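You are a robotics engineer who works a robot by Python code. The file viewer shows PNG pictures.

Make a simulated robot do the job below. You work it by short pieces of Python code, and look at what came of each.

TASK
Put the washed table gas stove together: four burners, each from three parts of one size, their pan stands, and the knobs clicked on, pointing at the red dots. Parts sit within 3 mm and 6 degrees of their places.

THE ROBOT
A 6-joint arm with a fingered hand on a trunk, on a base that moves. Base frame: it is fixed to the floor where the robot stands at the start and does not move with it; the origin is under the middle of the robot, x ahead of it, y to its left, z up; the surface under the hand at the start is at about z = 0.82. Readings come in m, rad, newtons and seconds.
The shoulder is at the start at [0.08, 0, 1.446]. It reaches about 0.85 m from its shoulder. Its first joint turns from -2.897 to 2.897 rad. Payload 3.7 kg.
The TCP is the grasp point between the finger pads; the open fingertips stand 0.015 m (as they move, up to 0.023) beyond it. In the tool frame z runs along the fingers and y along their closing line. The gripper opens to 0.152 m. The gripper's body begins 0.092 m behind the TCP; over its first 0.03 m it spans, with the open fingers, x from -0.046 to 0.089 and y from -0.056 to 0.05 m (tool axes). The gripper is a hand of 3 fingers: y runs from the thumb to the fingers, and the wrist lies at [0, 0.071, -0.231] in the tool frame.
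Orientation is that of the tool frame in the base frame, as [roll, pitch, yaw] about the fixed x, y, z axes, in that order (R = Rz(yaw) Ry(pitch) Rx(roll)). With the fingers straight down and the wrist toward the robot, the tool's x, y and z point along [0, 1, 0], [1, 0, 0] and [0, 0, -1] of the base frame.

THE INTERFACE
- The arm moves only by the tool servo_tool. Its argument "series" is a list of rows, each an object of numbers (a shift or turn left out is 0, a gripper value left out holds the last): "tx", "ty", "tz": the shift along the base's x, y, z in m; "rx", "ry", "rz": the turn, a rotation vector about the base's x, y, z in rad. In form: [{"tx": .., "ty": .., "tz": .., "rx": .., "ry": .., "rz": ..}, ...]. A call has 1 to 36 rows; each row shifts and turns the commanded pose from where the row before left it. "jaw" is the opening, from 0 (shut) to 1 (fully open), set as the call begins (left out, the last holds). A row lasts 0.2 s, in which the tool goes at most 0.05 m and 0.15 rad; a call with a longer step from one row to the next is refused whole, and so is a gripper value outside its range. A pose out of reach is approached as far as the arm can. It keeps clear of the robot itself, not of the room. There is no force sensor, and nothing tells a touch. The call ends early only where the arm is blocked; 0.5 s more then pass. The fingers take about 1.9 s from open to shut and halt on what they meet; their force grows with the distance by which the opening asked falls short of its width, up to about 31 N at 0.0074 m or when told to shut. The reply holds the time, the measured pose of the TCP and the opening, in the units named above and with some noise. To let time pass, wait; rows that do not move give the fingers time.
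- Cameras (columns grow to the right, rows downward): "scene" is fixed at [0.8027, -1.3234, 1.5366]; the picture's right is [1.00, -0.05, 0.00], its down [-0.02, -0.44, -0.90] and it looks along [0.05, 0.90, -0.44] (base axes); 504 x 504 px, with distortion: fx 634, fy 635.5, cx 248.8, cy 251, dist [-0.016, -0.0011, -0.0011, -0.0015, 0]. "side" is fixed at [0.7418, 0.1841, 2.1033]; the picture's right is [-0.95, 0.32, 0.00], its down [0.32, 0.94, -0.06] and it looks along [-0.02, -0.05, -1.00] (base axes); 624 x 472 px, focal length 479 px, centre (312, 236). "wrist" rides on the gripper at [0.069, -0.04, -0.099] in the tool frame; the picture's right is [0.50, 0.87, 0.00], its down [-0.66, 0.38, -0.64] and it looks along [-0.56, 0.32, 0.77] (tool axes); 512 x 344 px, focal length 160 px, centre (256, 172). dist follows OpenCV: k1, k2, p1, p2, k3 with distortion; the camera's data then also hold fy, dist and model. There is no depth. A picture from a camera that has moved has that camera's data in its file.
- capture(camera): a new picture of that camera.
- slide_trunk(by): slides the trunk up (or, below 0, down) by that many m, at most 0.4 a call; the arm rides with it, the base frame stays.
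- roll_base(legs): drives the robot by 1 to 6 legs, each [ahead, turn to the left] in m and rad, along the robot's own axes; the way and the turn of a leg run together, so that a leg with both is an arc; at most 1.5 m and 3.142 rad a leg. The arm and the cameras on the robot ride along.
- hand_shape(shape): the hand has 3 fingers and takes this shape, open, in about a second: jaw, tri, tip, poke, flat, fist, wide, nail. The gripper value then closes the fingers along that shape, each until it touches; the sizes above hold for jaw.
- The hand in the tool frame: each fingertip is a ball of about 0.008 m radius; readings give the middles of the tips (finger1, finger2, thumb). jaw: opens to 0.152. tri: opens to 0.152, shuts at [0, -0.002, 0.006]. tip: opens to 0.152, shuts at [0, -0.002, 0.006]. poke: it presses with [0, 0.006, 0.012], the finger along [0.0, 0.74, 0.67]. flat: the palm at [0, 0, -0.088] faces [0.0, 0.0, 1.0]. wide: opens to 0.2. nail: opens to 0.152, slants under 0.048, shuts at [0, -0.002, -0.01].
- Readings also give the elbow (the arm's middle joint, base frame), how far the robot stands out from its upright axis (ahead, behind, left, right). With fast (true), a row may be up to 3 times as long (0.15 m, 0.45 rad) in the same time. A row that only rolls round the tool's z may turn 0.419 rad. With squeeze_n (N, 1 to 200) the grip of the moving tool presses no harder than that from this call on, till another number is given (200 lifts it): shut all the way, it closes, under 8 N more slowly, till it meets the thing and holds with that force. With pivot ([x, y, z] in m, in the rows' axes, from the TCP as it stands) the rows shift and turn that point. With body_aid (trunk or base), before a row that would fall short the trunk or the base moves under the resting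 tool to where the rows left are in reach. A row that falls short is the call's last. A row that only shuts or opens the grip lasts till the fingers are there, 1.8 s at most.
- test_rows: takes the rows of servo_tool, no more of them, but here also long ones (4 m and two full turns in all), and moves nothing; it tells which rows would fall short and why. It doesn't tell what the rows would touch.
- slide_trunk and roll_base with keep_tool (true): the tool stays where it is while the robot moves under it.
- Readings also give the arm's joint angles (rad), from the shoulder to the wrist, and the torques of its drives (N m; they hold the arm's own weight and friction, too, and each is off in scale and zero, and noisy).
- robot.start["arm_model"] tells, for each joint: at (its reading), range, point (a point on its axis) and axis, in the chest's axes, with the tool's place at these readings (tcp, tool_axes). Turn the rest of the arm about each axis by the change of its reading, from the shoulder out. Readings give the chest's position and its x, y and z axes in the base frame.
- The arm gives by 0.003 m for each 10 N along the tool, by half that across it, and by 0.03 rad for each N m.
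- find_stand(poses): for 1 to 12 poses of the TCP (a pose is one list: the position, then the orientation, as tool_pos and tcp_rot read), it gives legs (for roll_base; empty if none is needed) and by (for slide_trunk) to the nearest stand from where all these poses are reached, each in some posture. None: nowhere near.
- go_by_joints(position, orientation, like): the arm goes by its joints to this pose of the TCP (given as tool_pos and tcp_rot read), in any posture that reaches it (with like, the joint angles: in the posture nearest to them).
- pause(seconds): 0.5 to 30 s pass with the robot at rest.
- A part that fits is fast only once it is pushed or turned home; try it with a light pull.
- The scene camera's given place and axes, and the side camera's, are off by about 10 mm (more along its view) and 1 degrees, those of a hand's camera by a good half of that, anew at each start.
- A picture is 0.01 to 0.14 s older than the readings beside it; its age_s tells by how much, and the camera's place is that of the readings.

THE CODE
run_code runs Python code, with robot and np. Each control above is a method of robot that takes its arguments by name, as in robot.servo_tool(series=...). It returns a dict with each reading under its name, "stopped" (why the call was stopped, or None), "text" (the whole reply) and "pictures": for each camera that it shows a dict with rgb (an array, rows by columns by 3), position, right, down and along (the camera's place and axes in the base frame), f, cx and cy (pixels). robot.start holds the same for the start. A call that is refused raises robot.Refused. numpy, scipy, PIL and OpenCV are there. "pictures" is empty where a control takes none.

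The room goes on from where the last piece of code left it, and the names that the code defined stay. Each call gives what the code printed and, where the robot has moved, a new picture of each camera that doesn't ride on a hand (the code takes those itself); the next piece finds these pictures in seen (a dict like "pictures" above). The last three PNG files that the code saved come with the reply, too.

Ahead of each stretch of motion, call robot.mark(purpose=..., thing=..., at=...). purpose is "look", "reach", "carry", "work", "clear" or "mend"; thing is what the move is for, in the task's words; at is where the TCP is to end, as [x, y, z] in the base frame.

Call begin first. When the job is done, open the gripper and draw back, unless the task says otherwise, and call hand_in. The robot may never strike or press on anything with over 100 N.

Request:
begin()

```text
The code runs in /workdir/runs/start0.
t: 0.0
tool_pos: [0.5384, -0.0001, 0.9234]
tcp_rot: [-3.141, 0.0, 1.572]
finger_gap: 0.1519
shape: jaw
fingertips: [[0.0729, 0.041, 0.0059], [-0.0734, 0.0424, 0.0058], [-0.0002, -0.0844, 0.0056]]
joint angles: [0.0, 0.878, 0.0, 0.435, 0.0, -2.011, 0.0]
joint torques: [0.35, 14.64, -0.04, 3.6, -0.29, -0.53, 0.01]
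elbow: [0.3637, 0.002, 1.2545]
trunk travel left (down, up): [-0.806, 0.034]
robot x, y, heading: [0.0005, 0.0015, -0.0]
stands out: [0.66, 0.268, 0.304, 0.304]
chest position: [-0.0008, 0.0005, 1.4443]
chest axes: [[1.0, 0.0, 0.0], [0.0, 1.0, 0.0], [0.0, 0.0, 1.0]]
at 0 s; pictures: scene, side
```

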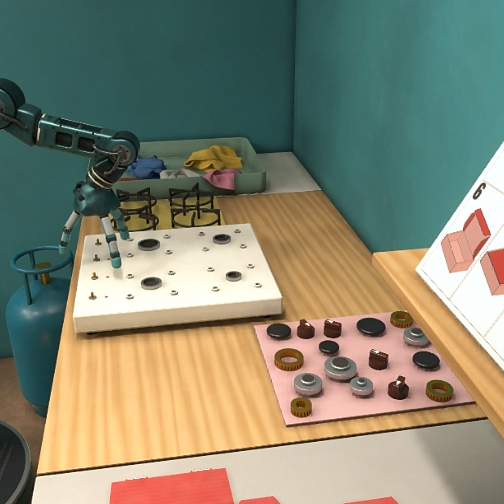

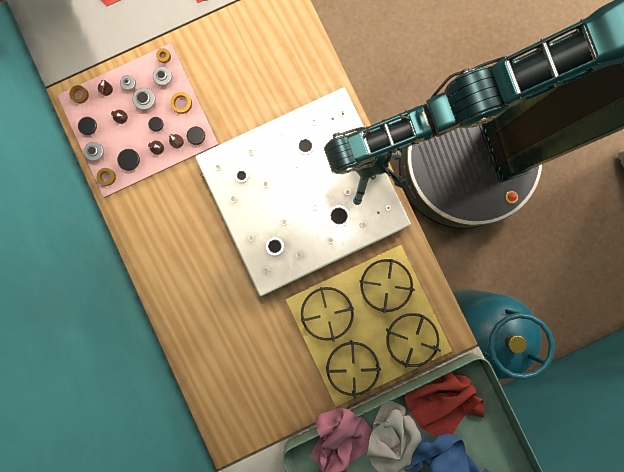

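```python
import numpy as np, cv2
from PIL import Image
s=robot.start
for k,v in s.items():
    if k!='pictures': print(k, v)
for k,p in s['pictures'].items():
    print(k,{a:(b if a!='rgb' else b.shape) for a,b in p.items()})
def up(p,box,sc,name):
    im=Image.fromarray(p['rgb'] if isinstance(p,dict) else p).crop(box)
    im=im.resize((int(im.width*sc),int(im.height*sc)),Image.BICUBIC); im.save(name)
up(s['pictures']['scene'],(245,295,485,435),5,'a.png')
up(s['pictures']['side'],(45,35,235,205),6,'b.png')
w=robot.capture(camera='wrist')
p=w['pictures']['wrist'];print({a:(b if a!='rgb' else b.shape) for a,b in p.items()})
up(p,(0,0,512,344),2.5,'c.png')
```

```text
stopped None
text t: 0.0
tool_pos: [0.5384, -0.0001, 0.9234]
tcp_rot: [-3.141, 0.0, 1.572]
finger_gap: 0.1519
shape: jaw
fingertips: [[0.0729, 0.041, 0.0059], [-0.0734, 0.0424, 0.0058], [-0.0002, -0.0844, 0.0056]]
joint angles: [0.0, 0.878, 0.0, 0.435, 0.0, -2.011, 0.0]
joint torques: [0.35, 14.64, -0.04, 3.6, -0.29, -0.53, 0.01]
elbow: [0.3637, 0.002, 1.2545]
trunk travel left (down, up): [-0.806, 0.034]
robot x, y, heading: [0.0005, 0.0015, -0.0]
stands out: [0.66, 0.268, 0.304, 0.304]
chest position: [-0.0008, 0.0005, 1.4443]
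chest axes: [[1.0, 0.0, 0.0], [0.0, 1.0, 0.0], [0.0, 0.0, 1.0]]
t 0.0
tool_pos [0.5384, -0.0001, 0.9234]
tcp_rot [-3.141, 0.0, 1.572]
finger_gap 0.1519
shape jaw
fingertips [[0.0729, 0.041, 0.0059], [-0.0734, 0.0424, 0.0058], [-0.0002, -0.0844, 0.0056]]
joint angles [0.0, 0.878, 0.0, 0.435, 0.0, -2.011, 0.0]
joint torques [0.35, 14.64, -0.04, 3.6, -0.29, -0.53, 0.01]
elbow [0.3637, 0.002, 1.2545]
trunk travel left (down, up) [-0.806, 0.034]
robot x, y, heading [0.0005, 0.0015, -0.0]
stands out [0.66, 0.268, 0.304, 0.304]
chest position [-0.0008, 0.0005, 1.4443]
chest axes [[1.0, 0.0, 0.0], [0.0, 1.0, 0.0], [0.0, 0.0, 1.0]]
arm_model {'at': [0.0, 0.8772, 0.0, 0.43476, 0.0, -2.0101, 0.0], 'range': [[-2.86234, 2.86234], [-1.15192, 2.16421], [0.0, 0.0], [0.03491, 2.56563], [-2.86234, 2.86234], [-2.00713, 0.95993], [-3.00197, 3.00197]], 'point': [[0.0799, 0.0, 0.0983], [0.0799, 0.0, 0.0001], [0.1587, 0.0, -0.0654], [0.3648, 0.0, -0.1912], [0.4368, 0.0, -0.2465], [0.6088, 0.0, -0.2921], [0.5638, 0.0, -0.3457]], 'axis': [[0.0, 0.0, -1.0], [0.0, -1.0, 0.0], [0.0, 0.0, 0.0], [0.0, -1.0, 0.0], [0.9667, 0.0, -0.256], [0.0, -1.0, 0.0], [-0.6427, 0.0, -0.7661]], 'slides': [False, False, False, False, False, False, False], 'tcp': [0.5381, 0.0, -0.5226], 'tool_axes': [[0.0, 1.0, -0.0001], [1.0, 0.0, 0.0001], [0.0001, -0.0001, -1.0]]}
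scene {'position': array([ 0.8027, -1.3234,  1.5366]), 'right': array([ 0.9985, -0.0548,  0.    ]), 'down': array([-0.0241, -0.439 , -0.8982]), 'along': array([ 0.0492,  0.8968, -0.4396]), 'f': 634.0, 'cx': 248.8, 'cy': 251.0, 'fy': 635.5, 'dist': array([-0.016 , -0.0011, -0.0011, -0.0015,  0.    ]), 'model': 'radial', 'age_s': 0.061, 'rgb': (504, 504, 3)}
wrist {'position': array([0.4998, 0.0689, 1.0227]), 'right': array([8.653e-01, 5.013e-01, 4.000e-04]), 'down': array([ 0.3837, -0.6628,  0.643 ]), 'along': array([ 0.3226, -0.5562, -0.7659]), 'f': 159.8, 'cx': 256.0, 'cy': 172.0, 'age_s': 0.049, 'rgb': (344, 512, 3)}
side {'position': array([0.7418, 0.1841, 2.1033]), 'right': array([-0.946 ,  0.3243,  0.    ]), 'down': array([ 0.3238,  0.9445, -0.0557]), 'along': array([-0.0181, -0.0527, -0.9984]), 'f': 478.7, 'cx': 312.0, 'cy': 236.0, 'age_s': 0.076, 'rgb': (472, 624, 3)}
{'position': array([0.4998, 0.0689, 1.0227]), 'right': array([8.653e-01, 5.013e-01, 4.000e-04]), 'down': array([ 0.3837, -0.6628,  0.643 ]), 'along': array([ 0.3226, -0.5562, -0.7659]), 'f': 159.8, 'cx': 256.0, 'cy': 172.0, 'age_s': 0.049, 'rgb': (344, 512, 3)}
at 0 s; pictures: a.png, b.png, c.png
```

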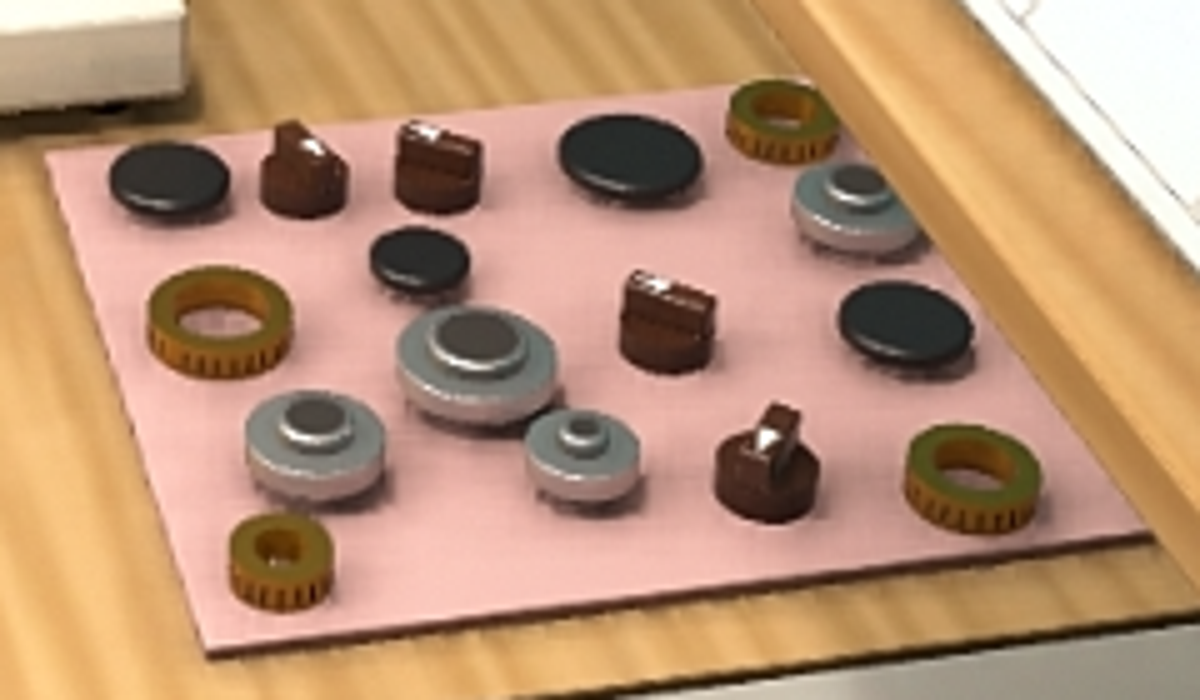

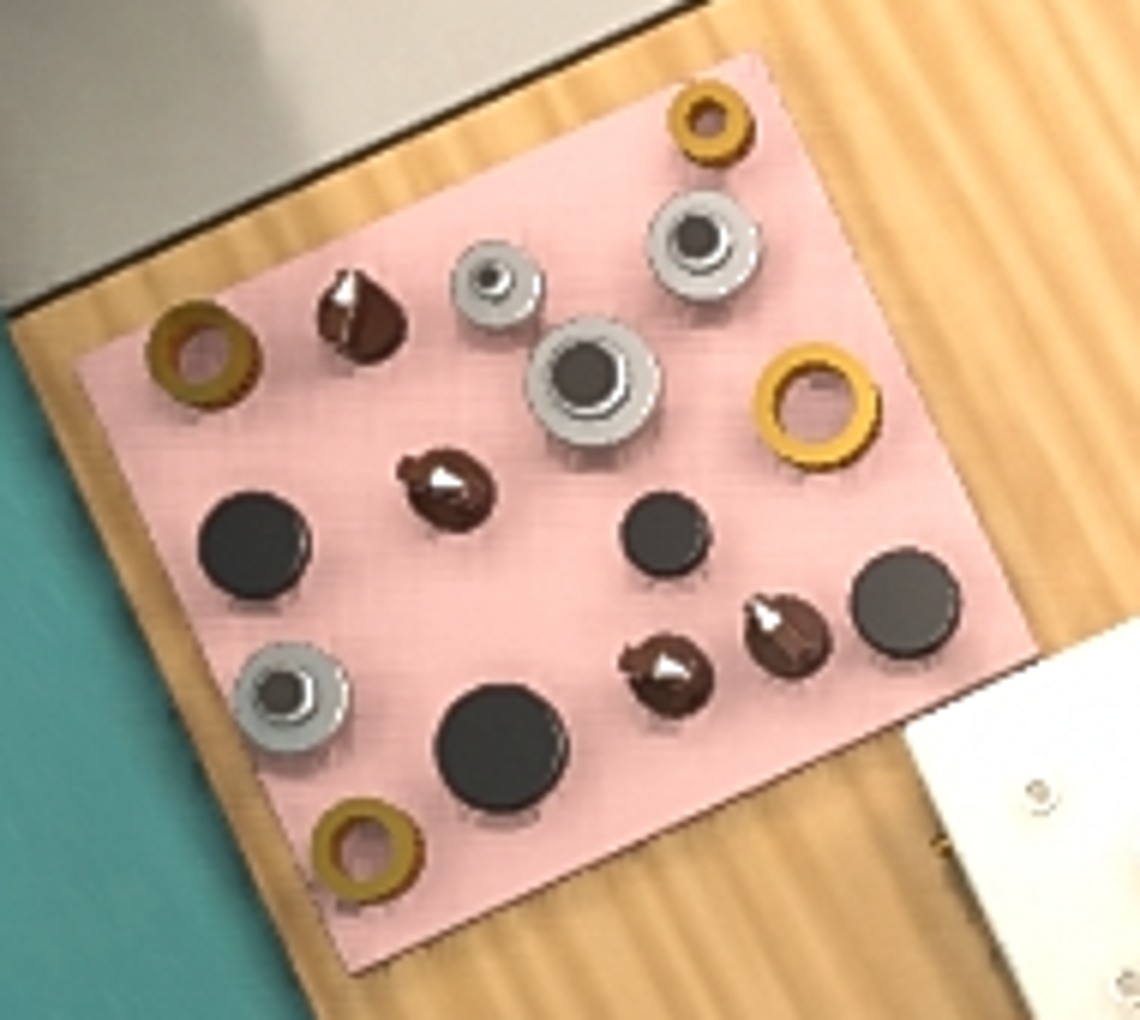

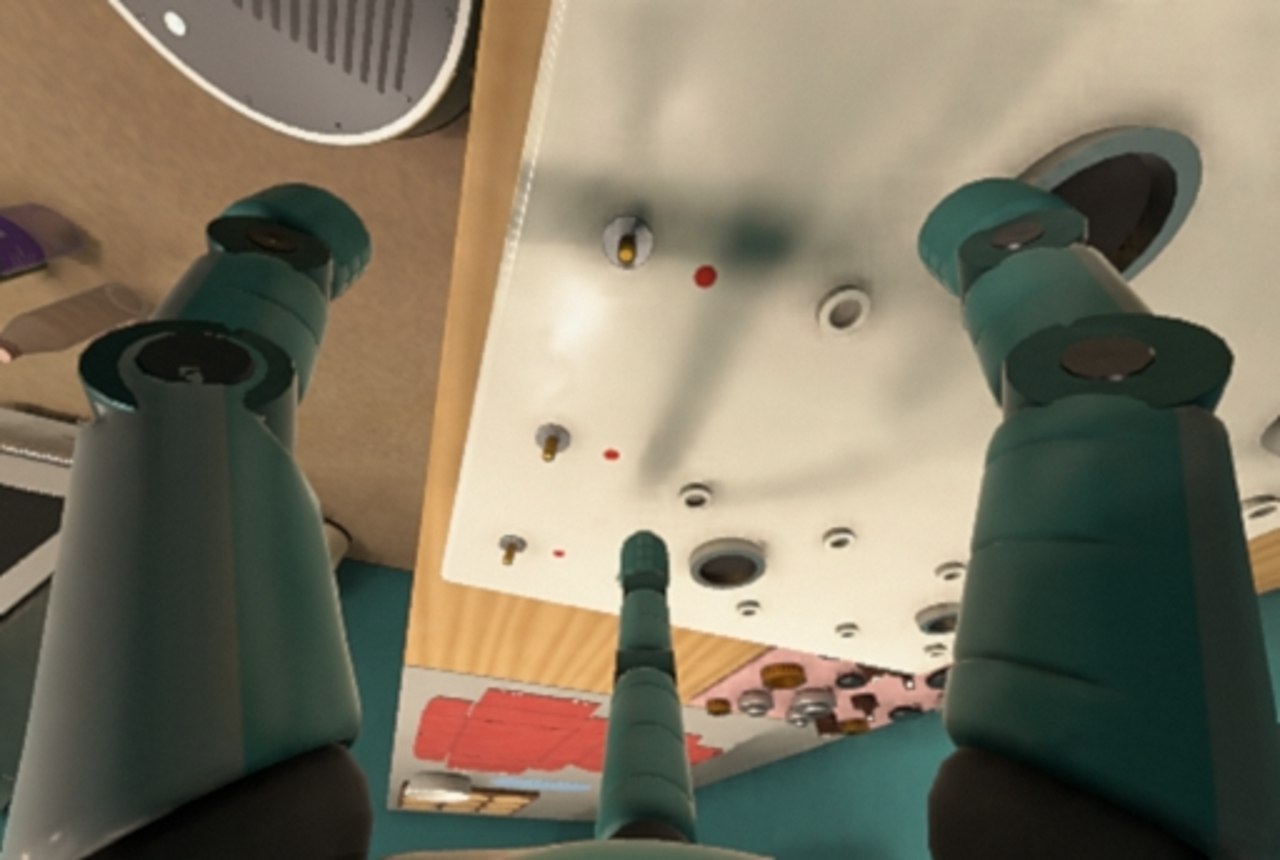

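```python
up(s['pictures']['scene'],(60,175,300,345),5,'a.png')
up(s['pictures']['side'],(185,75,425,305),5,'b.png')
up(s['pictures']['side'],(275,235,465,415),6,'c.png')
```

```text
at 0 s; pictures: a.png, b.png, c.png
```

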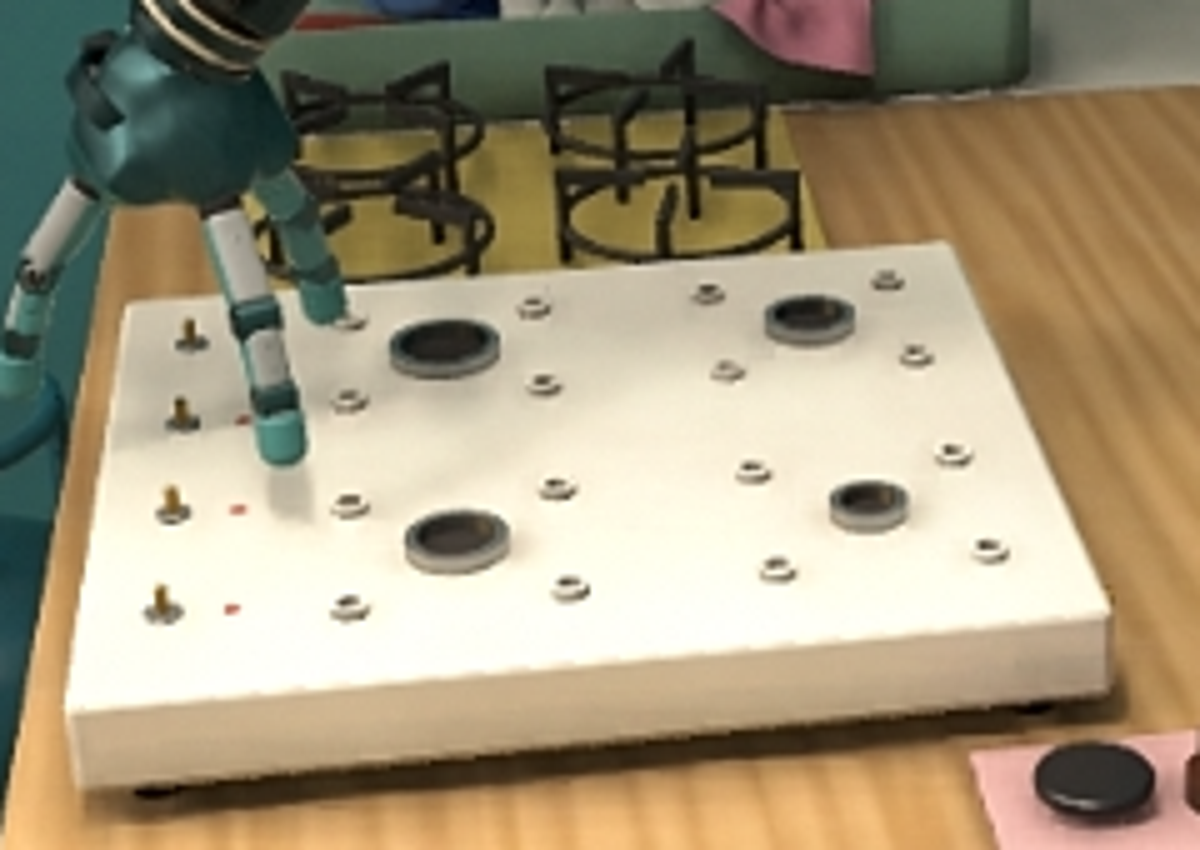

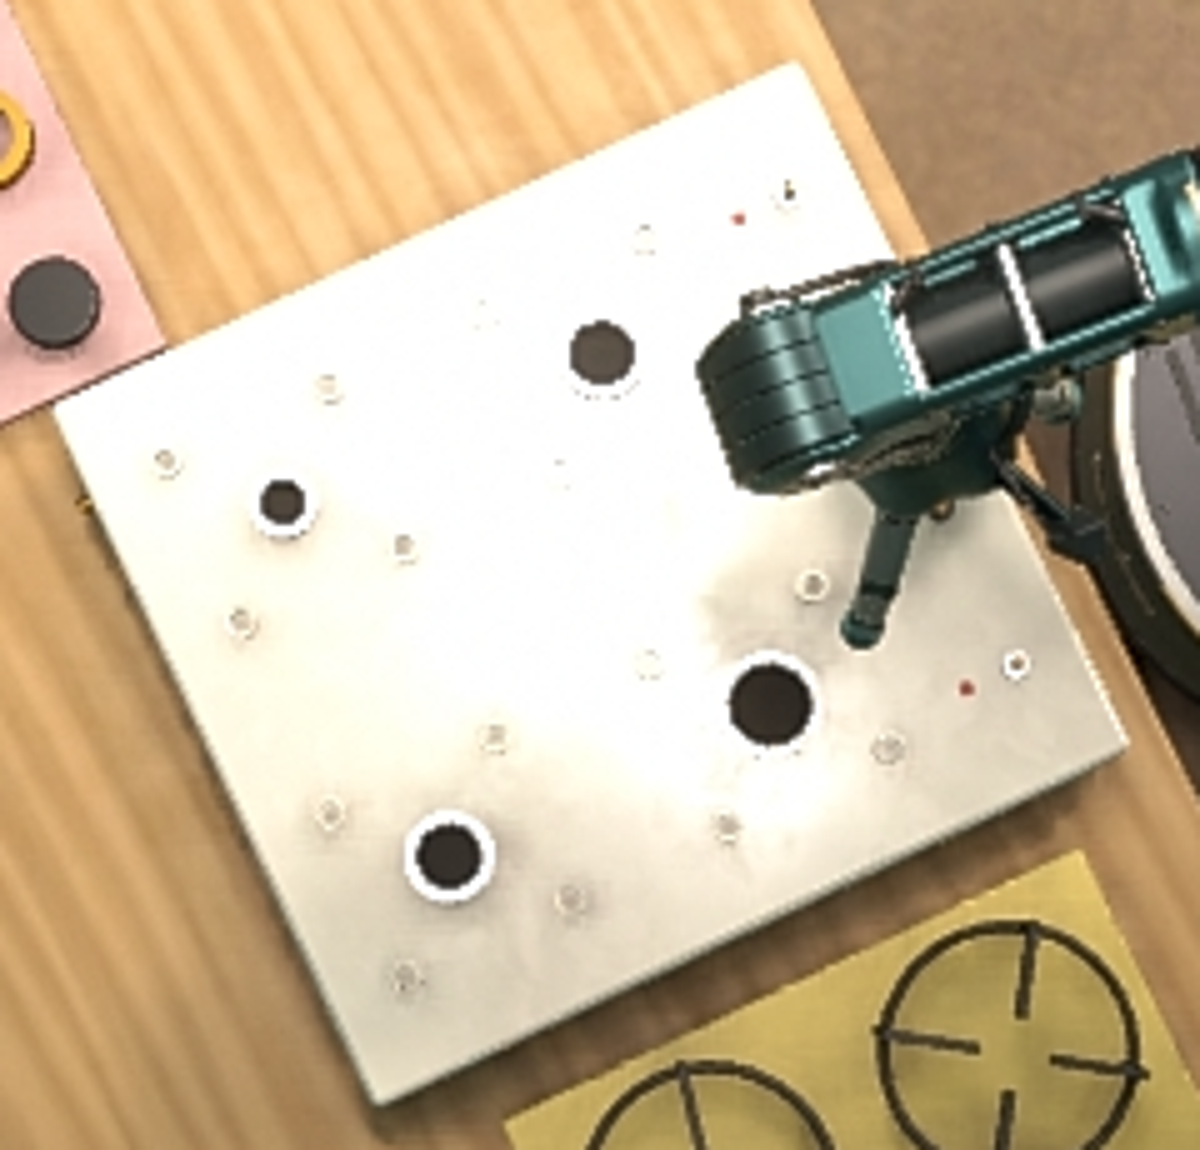

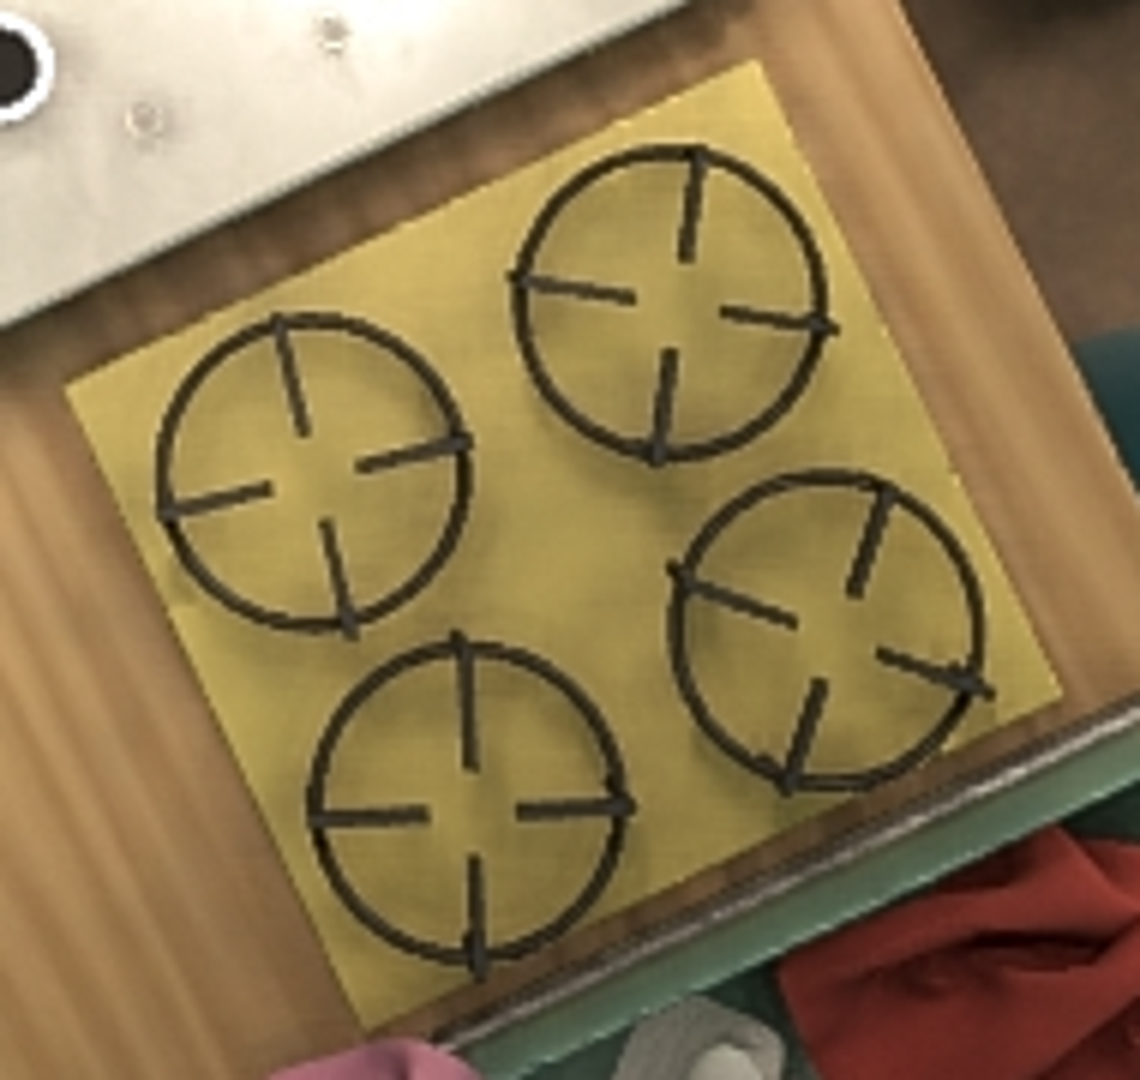

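```python
import time, pickle
from scipy.spatial.transform import Rotation as Rot
from scipy.optimize import least_squares
def avgcap(cam,n=8):
    ims=[];rs=[]
    for i in range(n):
        r=robot.capture(camera=cam);p=r['pictures'][cam];ims.append(p['rgb'].astype(np.float32));rs.append(r)
    q=dict(p);q['f32']=np.mean(ims,0);q['rgb']=np.clip(q['f32']+.5,0,255).astype(np.uint8)
    q['sd']=float(np.std(ims,0).mean())
    for k in ('position','right','down','along'):
        q[k]=np.mean([r['pictures'][cam][k] for r in rs],0)
    if 'tool_pos' in r:
        q['tool_pos']=np.mean([r['tool_pos'] for r in rs],0)
        q['R']=Rot.from_euler('xyz',[r['tcp_rot'] for r in rs]).mean().as_matrix()
    q['last']={k:v for k,v in r.items() if k!='pictures'}
    return q
t0=time.time()
S0=avgcap('scene',16);T0=avgcap('side',16);W0=avgcap('wrist',16)
print(time.time()-t0,S0['sd'],T0['sd'],W0['sd']);print(W0['last'])
def up(p,box,sc,name,gam=1.0,grid=None):
    a=p['rgb'] if isinstance(p,dict) else p
    if gam!=1: a=(255*(a/255.)**gam).astype(np.uint8)
    im=Image.fromarray(a).crop(box)
    im=im.resize((int(im.width*sc),int(im.height*sc)),Image.LANCZOS); im.save(name)
up(S0,(260,305,370,425),10,'a.png',0.8)
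up(S0,(350,305,460,425),10,'b.png',0.8)
up(S0,(105,180,235,240),10,'c.png',0.7)
```

```text
33.54825472831726 0.7338686585426331 0.7366747856140137 3.0438852310180664
{'stopped': None, 'text': 'taken', 'taken': ''}
at 0 s; pictures: a.png, b.png, c.png
```

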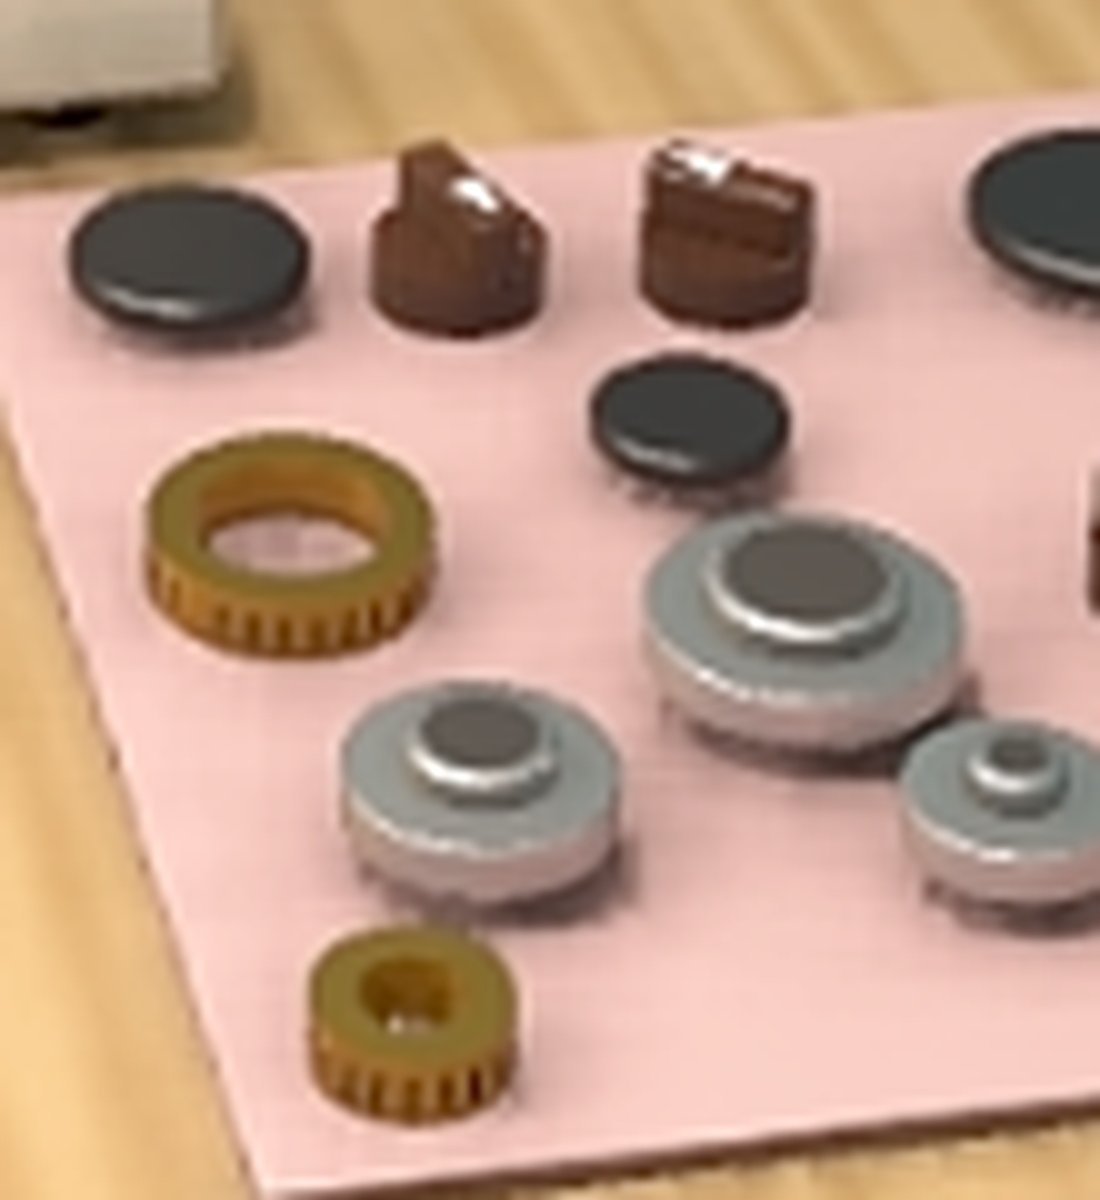

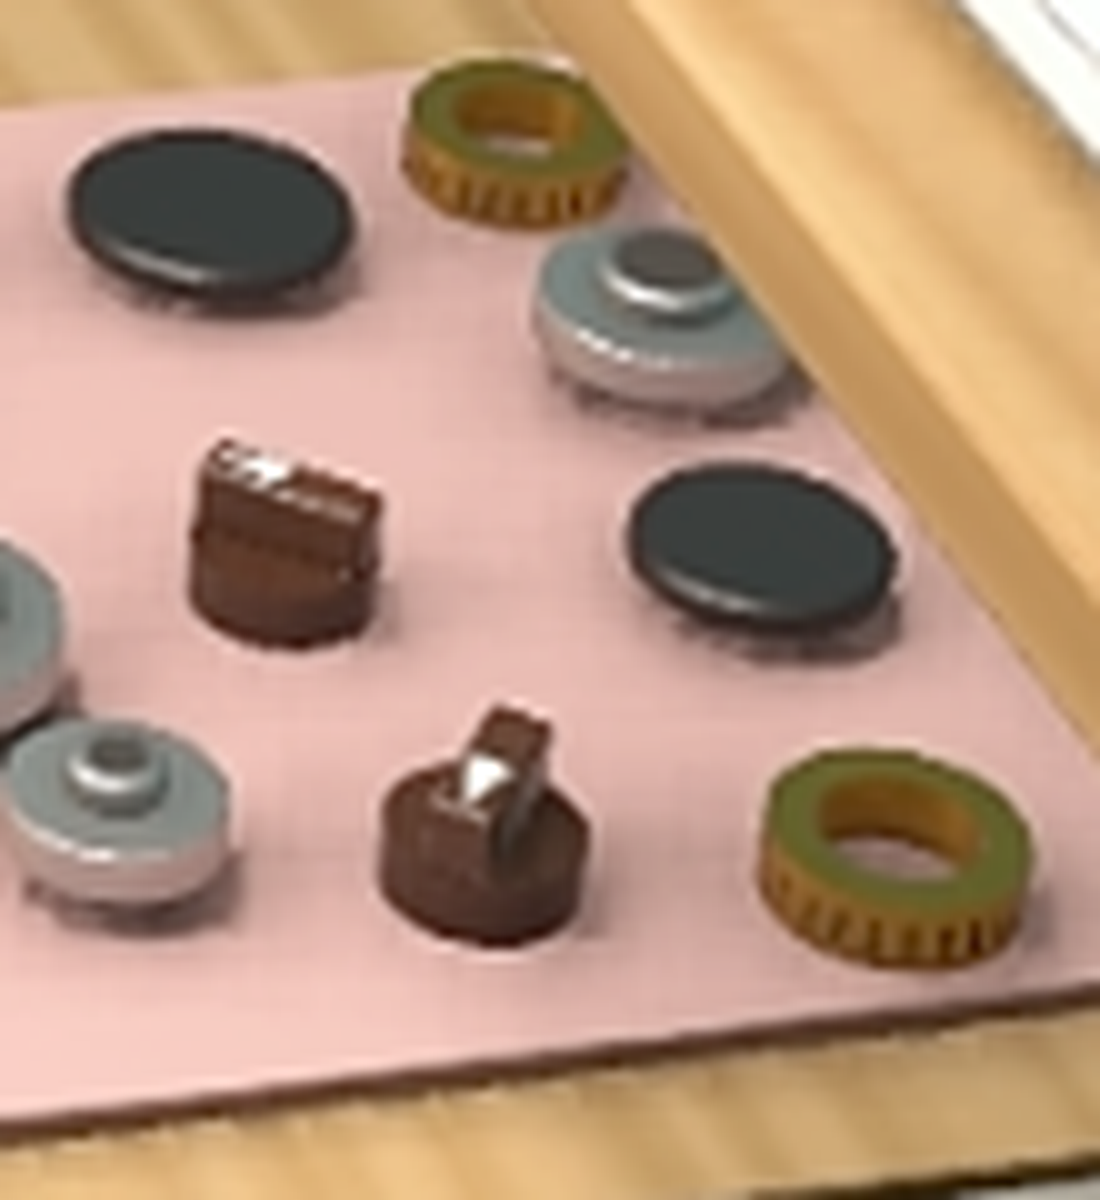

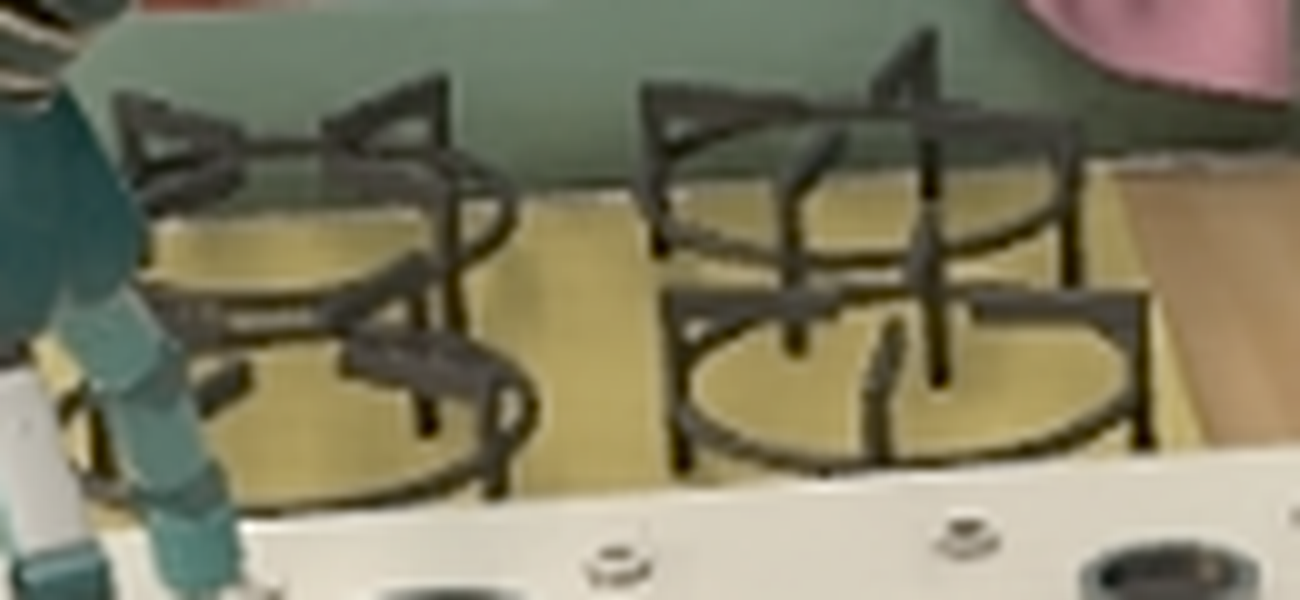

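```python
def camR(p):
    M=np.array([p['right'],p['down'],p['along']],float)
    U,_,Vt=np.linalg.svd(M);return U@Vt
class Cam:
    def __init__(s,p,R=None,pos=None):
        s.R=camR(p) if R is None else R; s.pos=np.array(p['position'],float) if pos is None else pos
        s.f=p['f'];s.fy=p.get('fy',p['f']);s.cx=p['cx'];s.cy=p['cy'];s.d=p.get('dist',None);s.p=p
    def proj(s,X):
        X=np.asarray(X,float);c=(X-s.pos)@s.R.T;x=c[...,0]/c[...,2];y=c[...,1]/c[...,2]
        if s.d is not None:
            k1,k2,p1,p2,k3=s.d;r2=x*x+y*y;k=1+k1*r2+k2*r2*r2+k3*r2**3
            x,y=x*k+2*p1*x*y+p2*(r2+2*x*x),y*k+p1*(r2+2*y*y)+2*p2*x*y
        return np.stack([s.f*x+s.cx,s.fy*y+s.cy],-1)
    def ray(s,uv):
        uv=np.asarray(uv,float);x0=(uv[...,0]-s.cx)/s.f;y0=(uv[...,1]-s.cy)/s.fy;x,y=x0,y0
        if s.d is not None:
            k1,k2,p1,p2,k3=s.d
            for i in range(6):
                r2=x*x+y*y;k=1+k1*r2+k2*r2*r2+k3*r2**3
                x,y=(x0-2*p1*x*y-p2*(r2+2*x*x))/k,(y0-p1*(r2+2*y*y)-2*p2*x*y)/k
        d=np.stack([x,y,np.ones_like(x)],-1)@s.R
        return d/np.linalg.norm(d,axis=-1,keepdims=True)
    def onz(s,uv,z):
        d=s.ray(uv);return s.pos+d*((z-s.pos[2])/d[...,2])[...,None]
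def tri(obs):
    A=np.zeros((3,3));b=np.zeros(3)
    for c,uv in obs:
        d=c.ray(uv);M=np.eye(3)-np.outer(d,d);A+=M;b+=M@c.pos
    X=np.linalg.solve(A,b);return X,[np.round(c.proj(X)-uv,1) for c,uv in obs]
np.set_printoptions(precision=4,suppress=True,linewidth=160)
cs,ct,cw=Cam(S0),Cam(T0),Cam(W0)
def A(x,y,o,sc): return np.array([o[0]+x/sc,o[1]+y/sc])  # edge-based pixel coords
os_,ot=(60,175),(185,75)
pts={'sockFL':((445,343),(771,704),None),'sockFR':((457,533),(602,353),(728,563)),'sockBL':((810,313),(449,856),None),'sockBR':((868,497),(283,502),None),
'dot0':((232,609),(739,218),(559,553)),'c_FR':((66,712),(797,60),(443,578)),'c_BR':((1110,610),(54,408),None),'c_BL':((946,241),(376,1104),None),'c_FL':((128,303),(1127,745),None)}
for k,(a,b,c) in pts.items():
    o=[(cs,A(*a,os_,5)),(ct,A(*b,ot,5))]
    print(k,*tri(o))
for k,(a,b) in {'pink0':((46,153),(1040,655)),'pink1':((207,655),(755,52)),'capL':((630,155),(502,748)),'ringL':((220,305),(816,404))}.items():
    print(k,*tri([(cs,A(*a,(245,295),5)),(ct,A(*b,(45,35),6))]))
up(W0,(160,60,400,300),5,'a.png')
up(T0,(185,75,425,305),5,'b.png',4)
```

```text
sockFL [0.6356 0.0923 0.8693] [array([0.1, 0. ]), array([ 0.1, -0. ])]
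sockFR [ 0.6587 -0.1092  0.8733] [array([0.3, 0. ]), array([ 0.2, -0.1])]
sockBL [0.8166 0.1129 0.8716] [array([ 0.8, -0.1]), array([ 0.7, -0.3])]
sockBR [ 0.8389 -0.0884  0.8749] [array([ 0.9, -0.1]), array([ 0.8, -0.3])]
dot0 [ 0.5675 -0.1556  0.8653] [array([0., 0.]), array([ 0., -0.])]
c_FR [ 0.5109 -0.2269  0.8611] [array([-0.3, -0. ]), array([-0.2,  0.1])]
c_BR [ 0.9374 -0.1763  0.8654] [array([ 0.9, -0.1]), array([ 0.7, -0.2])]
c_BL [0.8921 0.2214 0.8619] [array([ 1.4, -0.2]), array([ 1.3, -0.5])]
c_FL [0.4664 0.172  0.8584] [array([-0., -0.]), array([-0.,  0.])]
pink0 [ 0.8771 -0.2039  0.8143] [array([ 0.8, -0.1]), array([ 0.6, -0.2])]
pink1 [ 0.9121 -0.5124  0.815 ] [array([ 1.4, -0.2]), array([ 0.8, -0.2])]
capL [ 1.1165 -0.2378  0.827 ] [array([ 1.2, -0.3]), array([ 1. , -0.2])]
ringL [ 0.9346 -0.3398  0.8319] [array([ 0.9, -0.1]), array([ 0.6, -0.2])]
at 0 s; pictures: a.png, b.png
```

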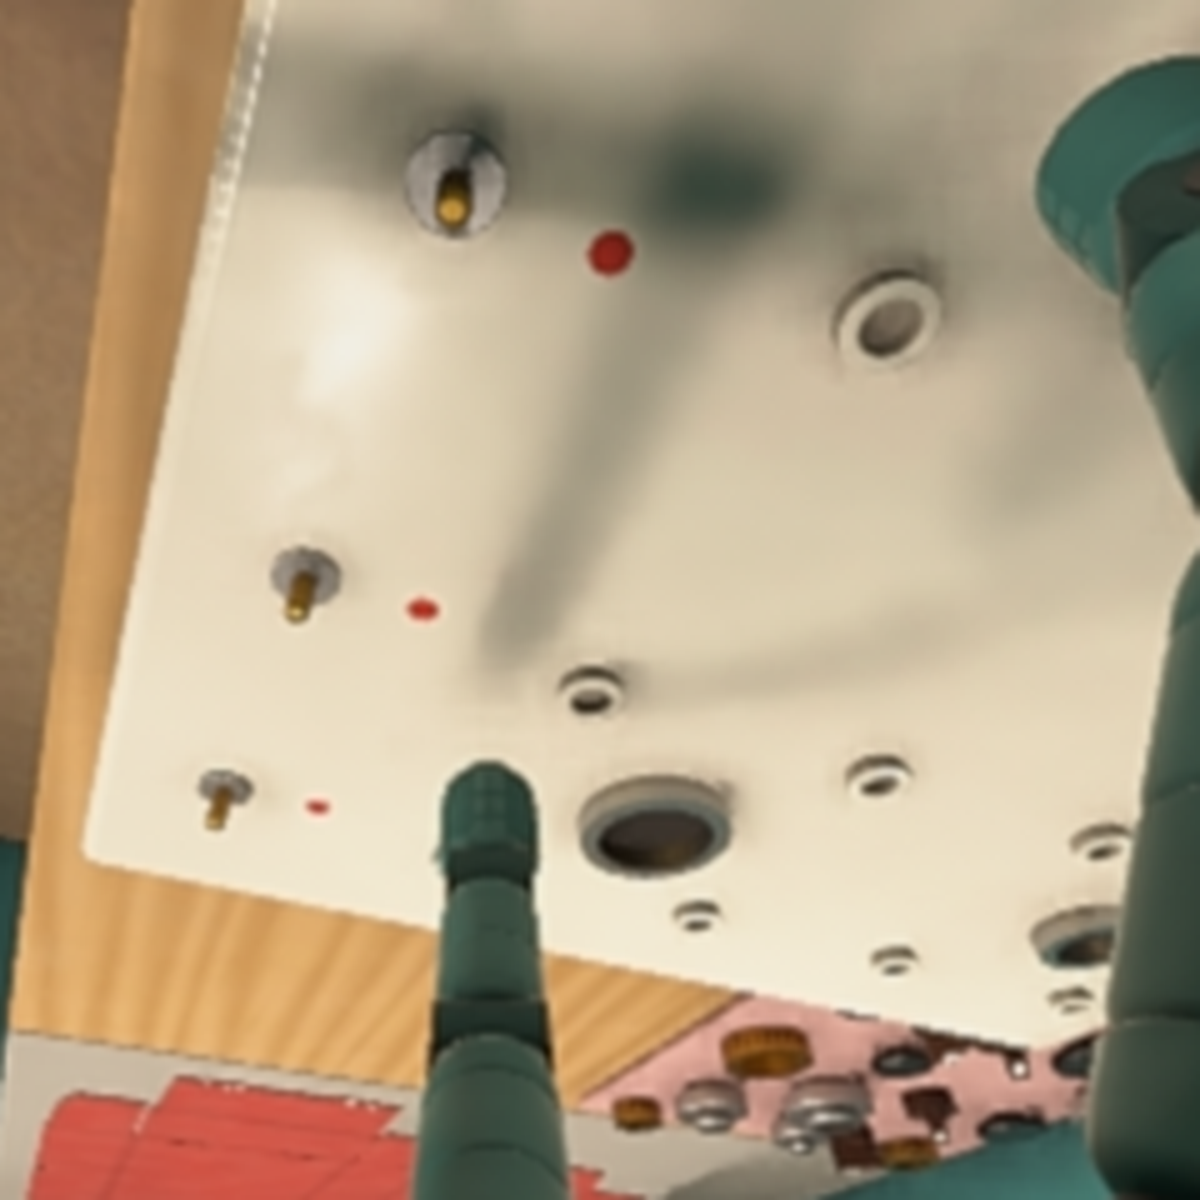

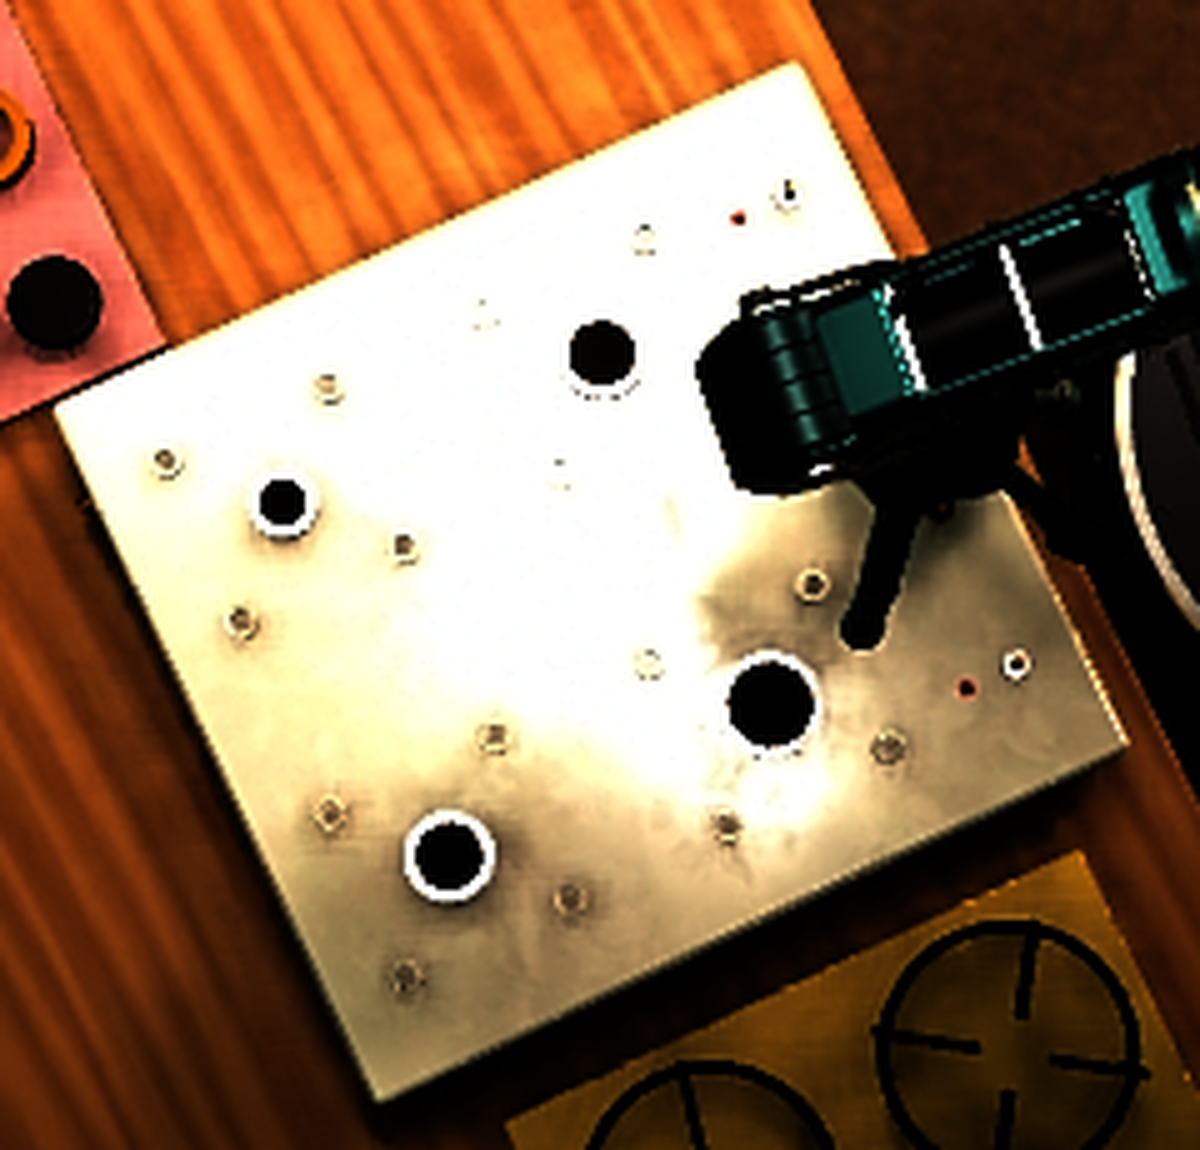

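```python
ob=(45,35)
side_parts={'ringS':(709,121,.832),'baseM1':(703,245,.835),'baseS':(496,285,.835),'baseL':(592,381,.835),'ringL':(816,404,.832),'knobA':(360,320,.835),'ringM1':(201,352,.832),'knobB':(450,490,.835),
'capM1':(254,545,.828),'capS':(665,534,.828),'capM2':(905,603,.828),'knobC':(787,636,.835),'knobD':(670,676,.835),'baseM2':(291,697,.835),'capL':(502,748,.828),'ringM2':(366,850,.832)}
P0={k:ct.onz(A(x,y,ob,6),z) for k,(x,y,z) in side_parts.items()}
for k,v in P0.items():print(k,v)
for k,(x,y) in {'st1':(670,302),'st2':(314,472),'st3':(826,630),'st4':(467,803)}.items():
    P0[k]=ct.onz(A(x,y,(275,235),6),.84);print(k,P0[k])
print('table edge',[ct.onz(np.array(u,float),.813) for u in [(311,0),(478,346),(400,180),(45,88),(216,470),(243,0)]])
print('cyl',ct.onz(np.array([517.,344]),.6),ct.onz(np.array([490.,330]),.4))
def pose(p,yaw): return [float(p[0]),float(p[1]),float(p[2]),np.pi,0,float(yaw)]
for k in ['ringS','ringL','capL','ringM1','ringM2','baseM2','st4']:
    for yaw in [np.pi/2,0,-np.pi/2,np.pi]:
        try:
            r=robot.find_stand(poses=[pose(P0[k],yaw)]);print(k,round(yaw,2),r['text'])
        except Exception as e: print(k,yaw,e)
up(S0,(0,0,504,504),2,'a.png');up(T0,(0,0,624,472),2,'b.png',.7)
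```

```text
ringS [ 0.9417 -0.4797  0.832 ]
baseM1 [ 0.9614 -0.4246  0.835 ]
baseS [ 1.0553 -0.4373  0.835 ]
baseL [ 1.0278 -0.3814  0.835 ]
ringL [ 0.9363 -0.34    0.832 ]
knobA [ 1.118  -0.4418  0.835 ]
ringM1 [ 1.1912 -0.4525  0.832 ]
knobB [ 1.1033 -0.3546  0.835 ]
capM1 [ 1.1964 -0.3623  0.828 ]
capS [ 1.0197 -0.307   0.828 ]
capM2 [ 0.9273 -0.242   0.828 ]
knobC [ 0.9808 -0.2425  0.835 ]
knobD [ 1.0359 -0.2423  0.835 ]
baseM2 [ 1.1989 -0.2881  0.835 ]
capL [ 1.1188 -0.238   0.828 ]
ringM2 [ 1.1891 -0.2125  0.832 ]
st1 [0.5754 0.3039 0.84  ]
st2 [0.747  0.3232 0.84  ]
st3 [0.5585 0.46   0.84  ]
st4 [0.7307 0.4795 0.84  ]
table edge [array([ 0.5083, -0.5056,  0.813 ]), array([0.3951, 0.5373, 0.813 ]), array([0.4428, 0.0494, 0.813 ]), array([ 1.2802, -0.507 ,  0.813 ]), array([1.1568, 0.6168, 0.813 ]), array([ 0.6868, -0.5668,  0.813 ])]
cyl [0.2212 0.6291 0.6   ] [0.225  0.6116 0.4   ]
ringS 1.57 legs: None
by: None
ringS 0 legs: None
by: None
ringS -1.57 legs: [[0.0, -0.464], [0.5031, 0.0], [0.0, 0.464]]
by: -0.2
ringS 3.14 legs: [[0.0, -0.464], [0.5031, 0.0], [0.0, 0.464]]
by: -0.2
ringL 1.57 legs: None
by: None
ringL 0 legs: [[0.0, -0.464], [0.5031, 0.0], [0.0, 0.464]]
by: -0.1
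ringL -1.57 legs: [[0.0, -0.321], [0.4743, 0.0], [0.0, 0.321]]
by: -0.1
ringL 3.14 legs: [[0.0, -0.166], [0.4562, 0.0], [0.0, 0.166]]
by: -0.2
capL 1.57 legs: None
by: None
capL 0 legs: None
by: None
capL -1.57 legs: [[0.0, -0.321], [0.4743, 0.0], [0.0, 0.321]]
by: -0.4
capL 3.14 legs: None
by: None
ringM1 1.57 legs: None
by: None
ringM1 0 legs: None
by: None
ringM1 -1.57 legs: None
by: None
ringM1 3.14 legs: None
by: None
ringM2 1.57 legs: None
by: None
ringM2 0 legs: None
by: None
ringM2 -1.57 legs: None
by: None
ringM2 3.14 legs: None
by: None
baseM2 1.57 legs: None
by: None
baseM2 0 legs: None
by: None
baseM2 -1.57 legs: None
by: None
baseM2 3.14 legs: None
by: None
st4 1.57 legs: None
by: None
st4 0 legs: [[0.0, 0.464], [0.3354, 0.0], [0.0, -0.464]]
by: -0.2
st4 -1.57 legs: [[0.0, 0.464], [0.3354, 0.0], [0.0, -0.464]]
by: -0.2
st4 3.14 legs: None
by: None
at 0 s; pictures: scene, side, a.png, b.png
```

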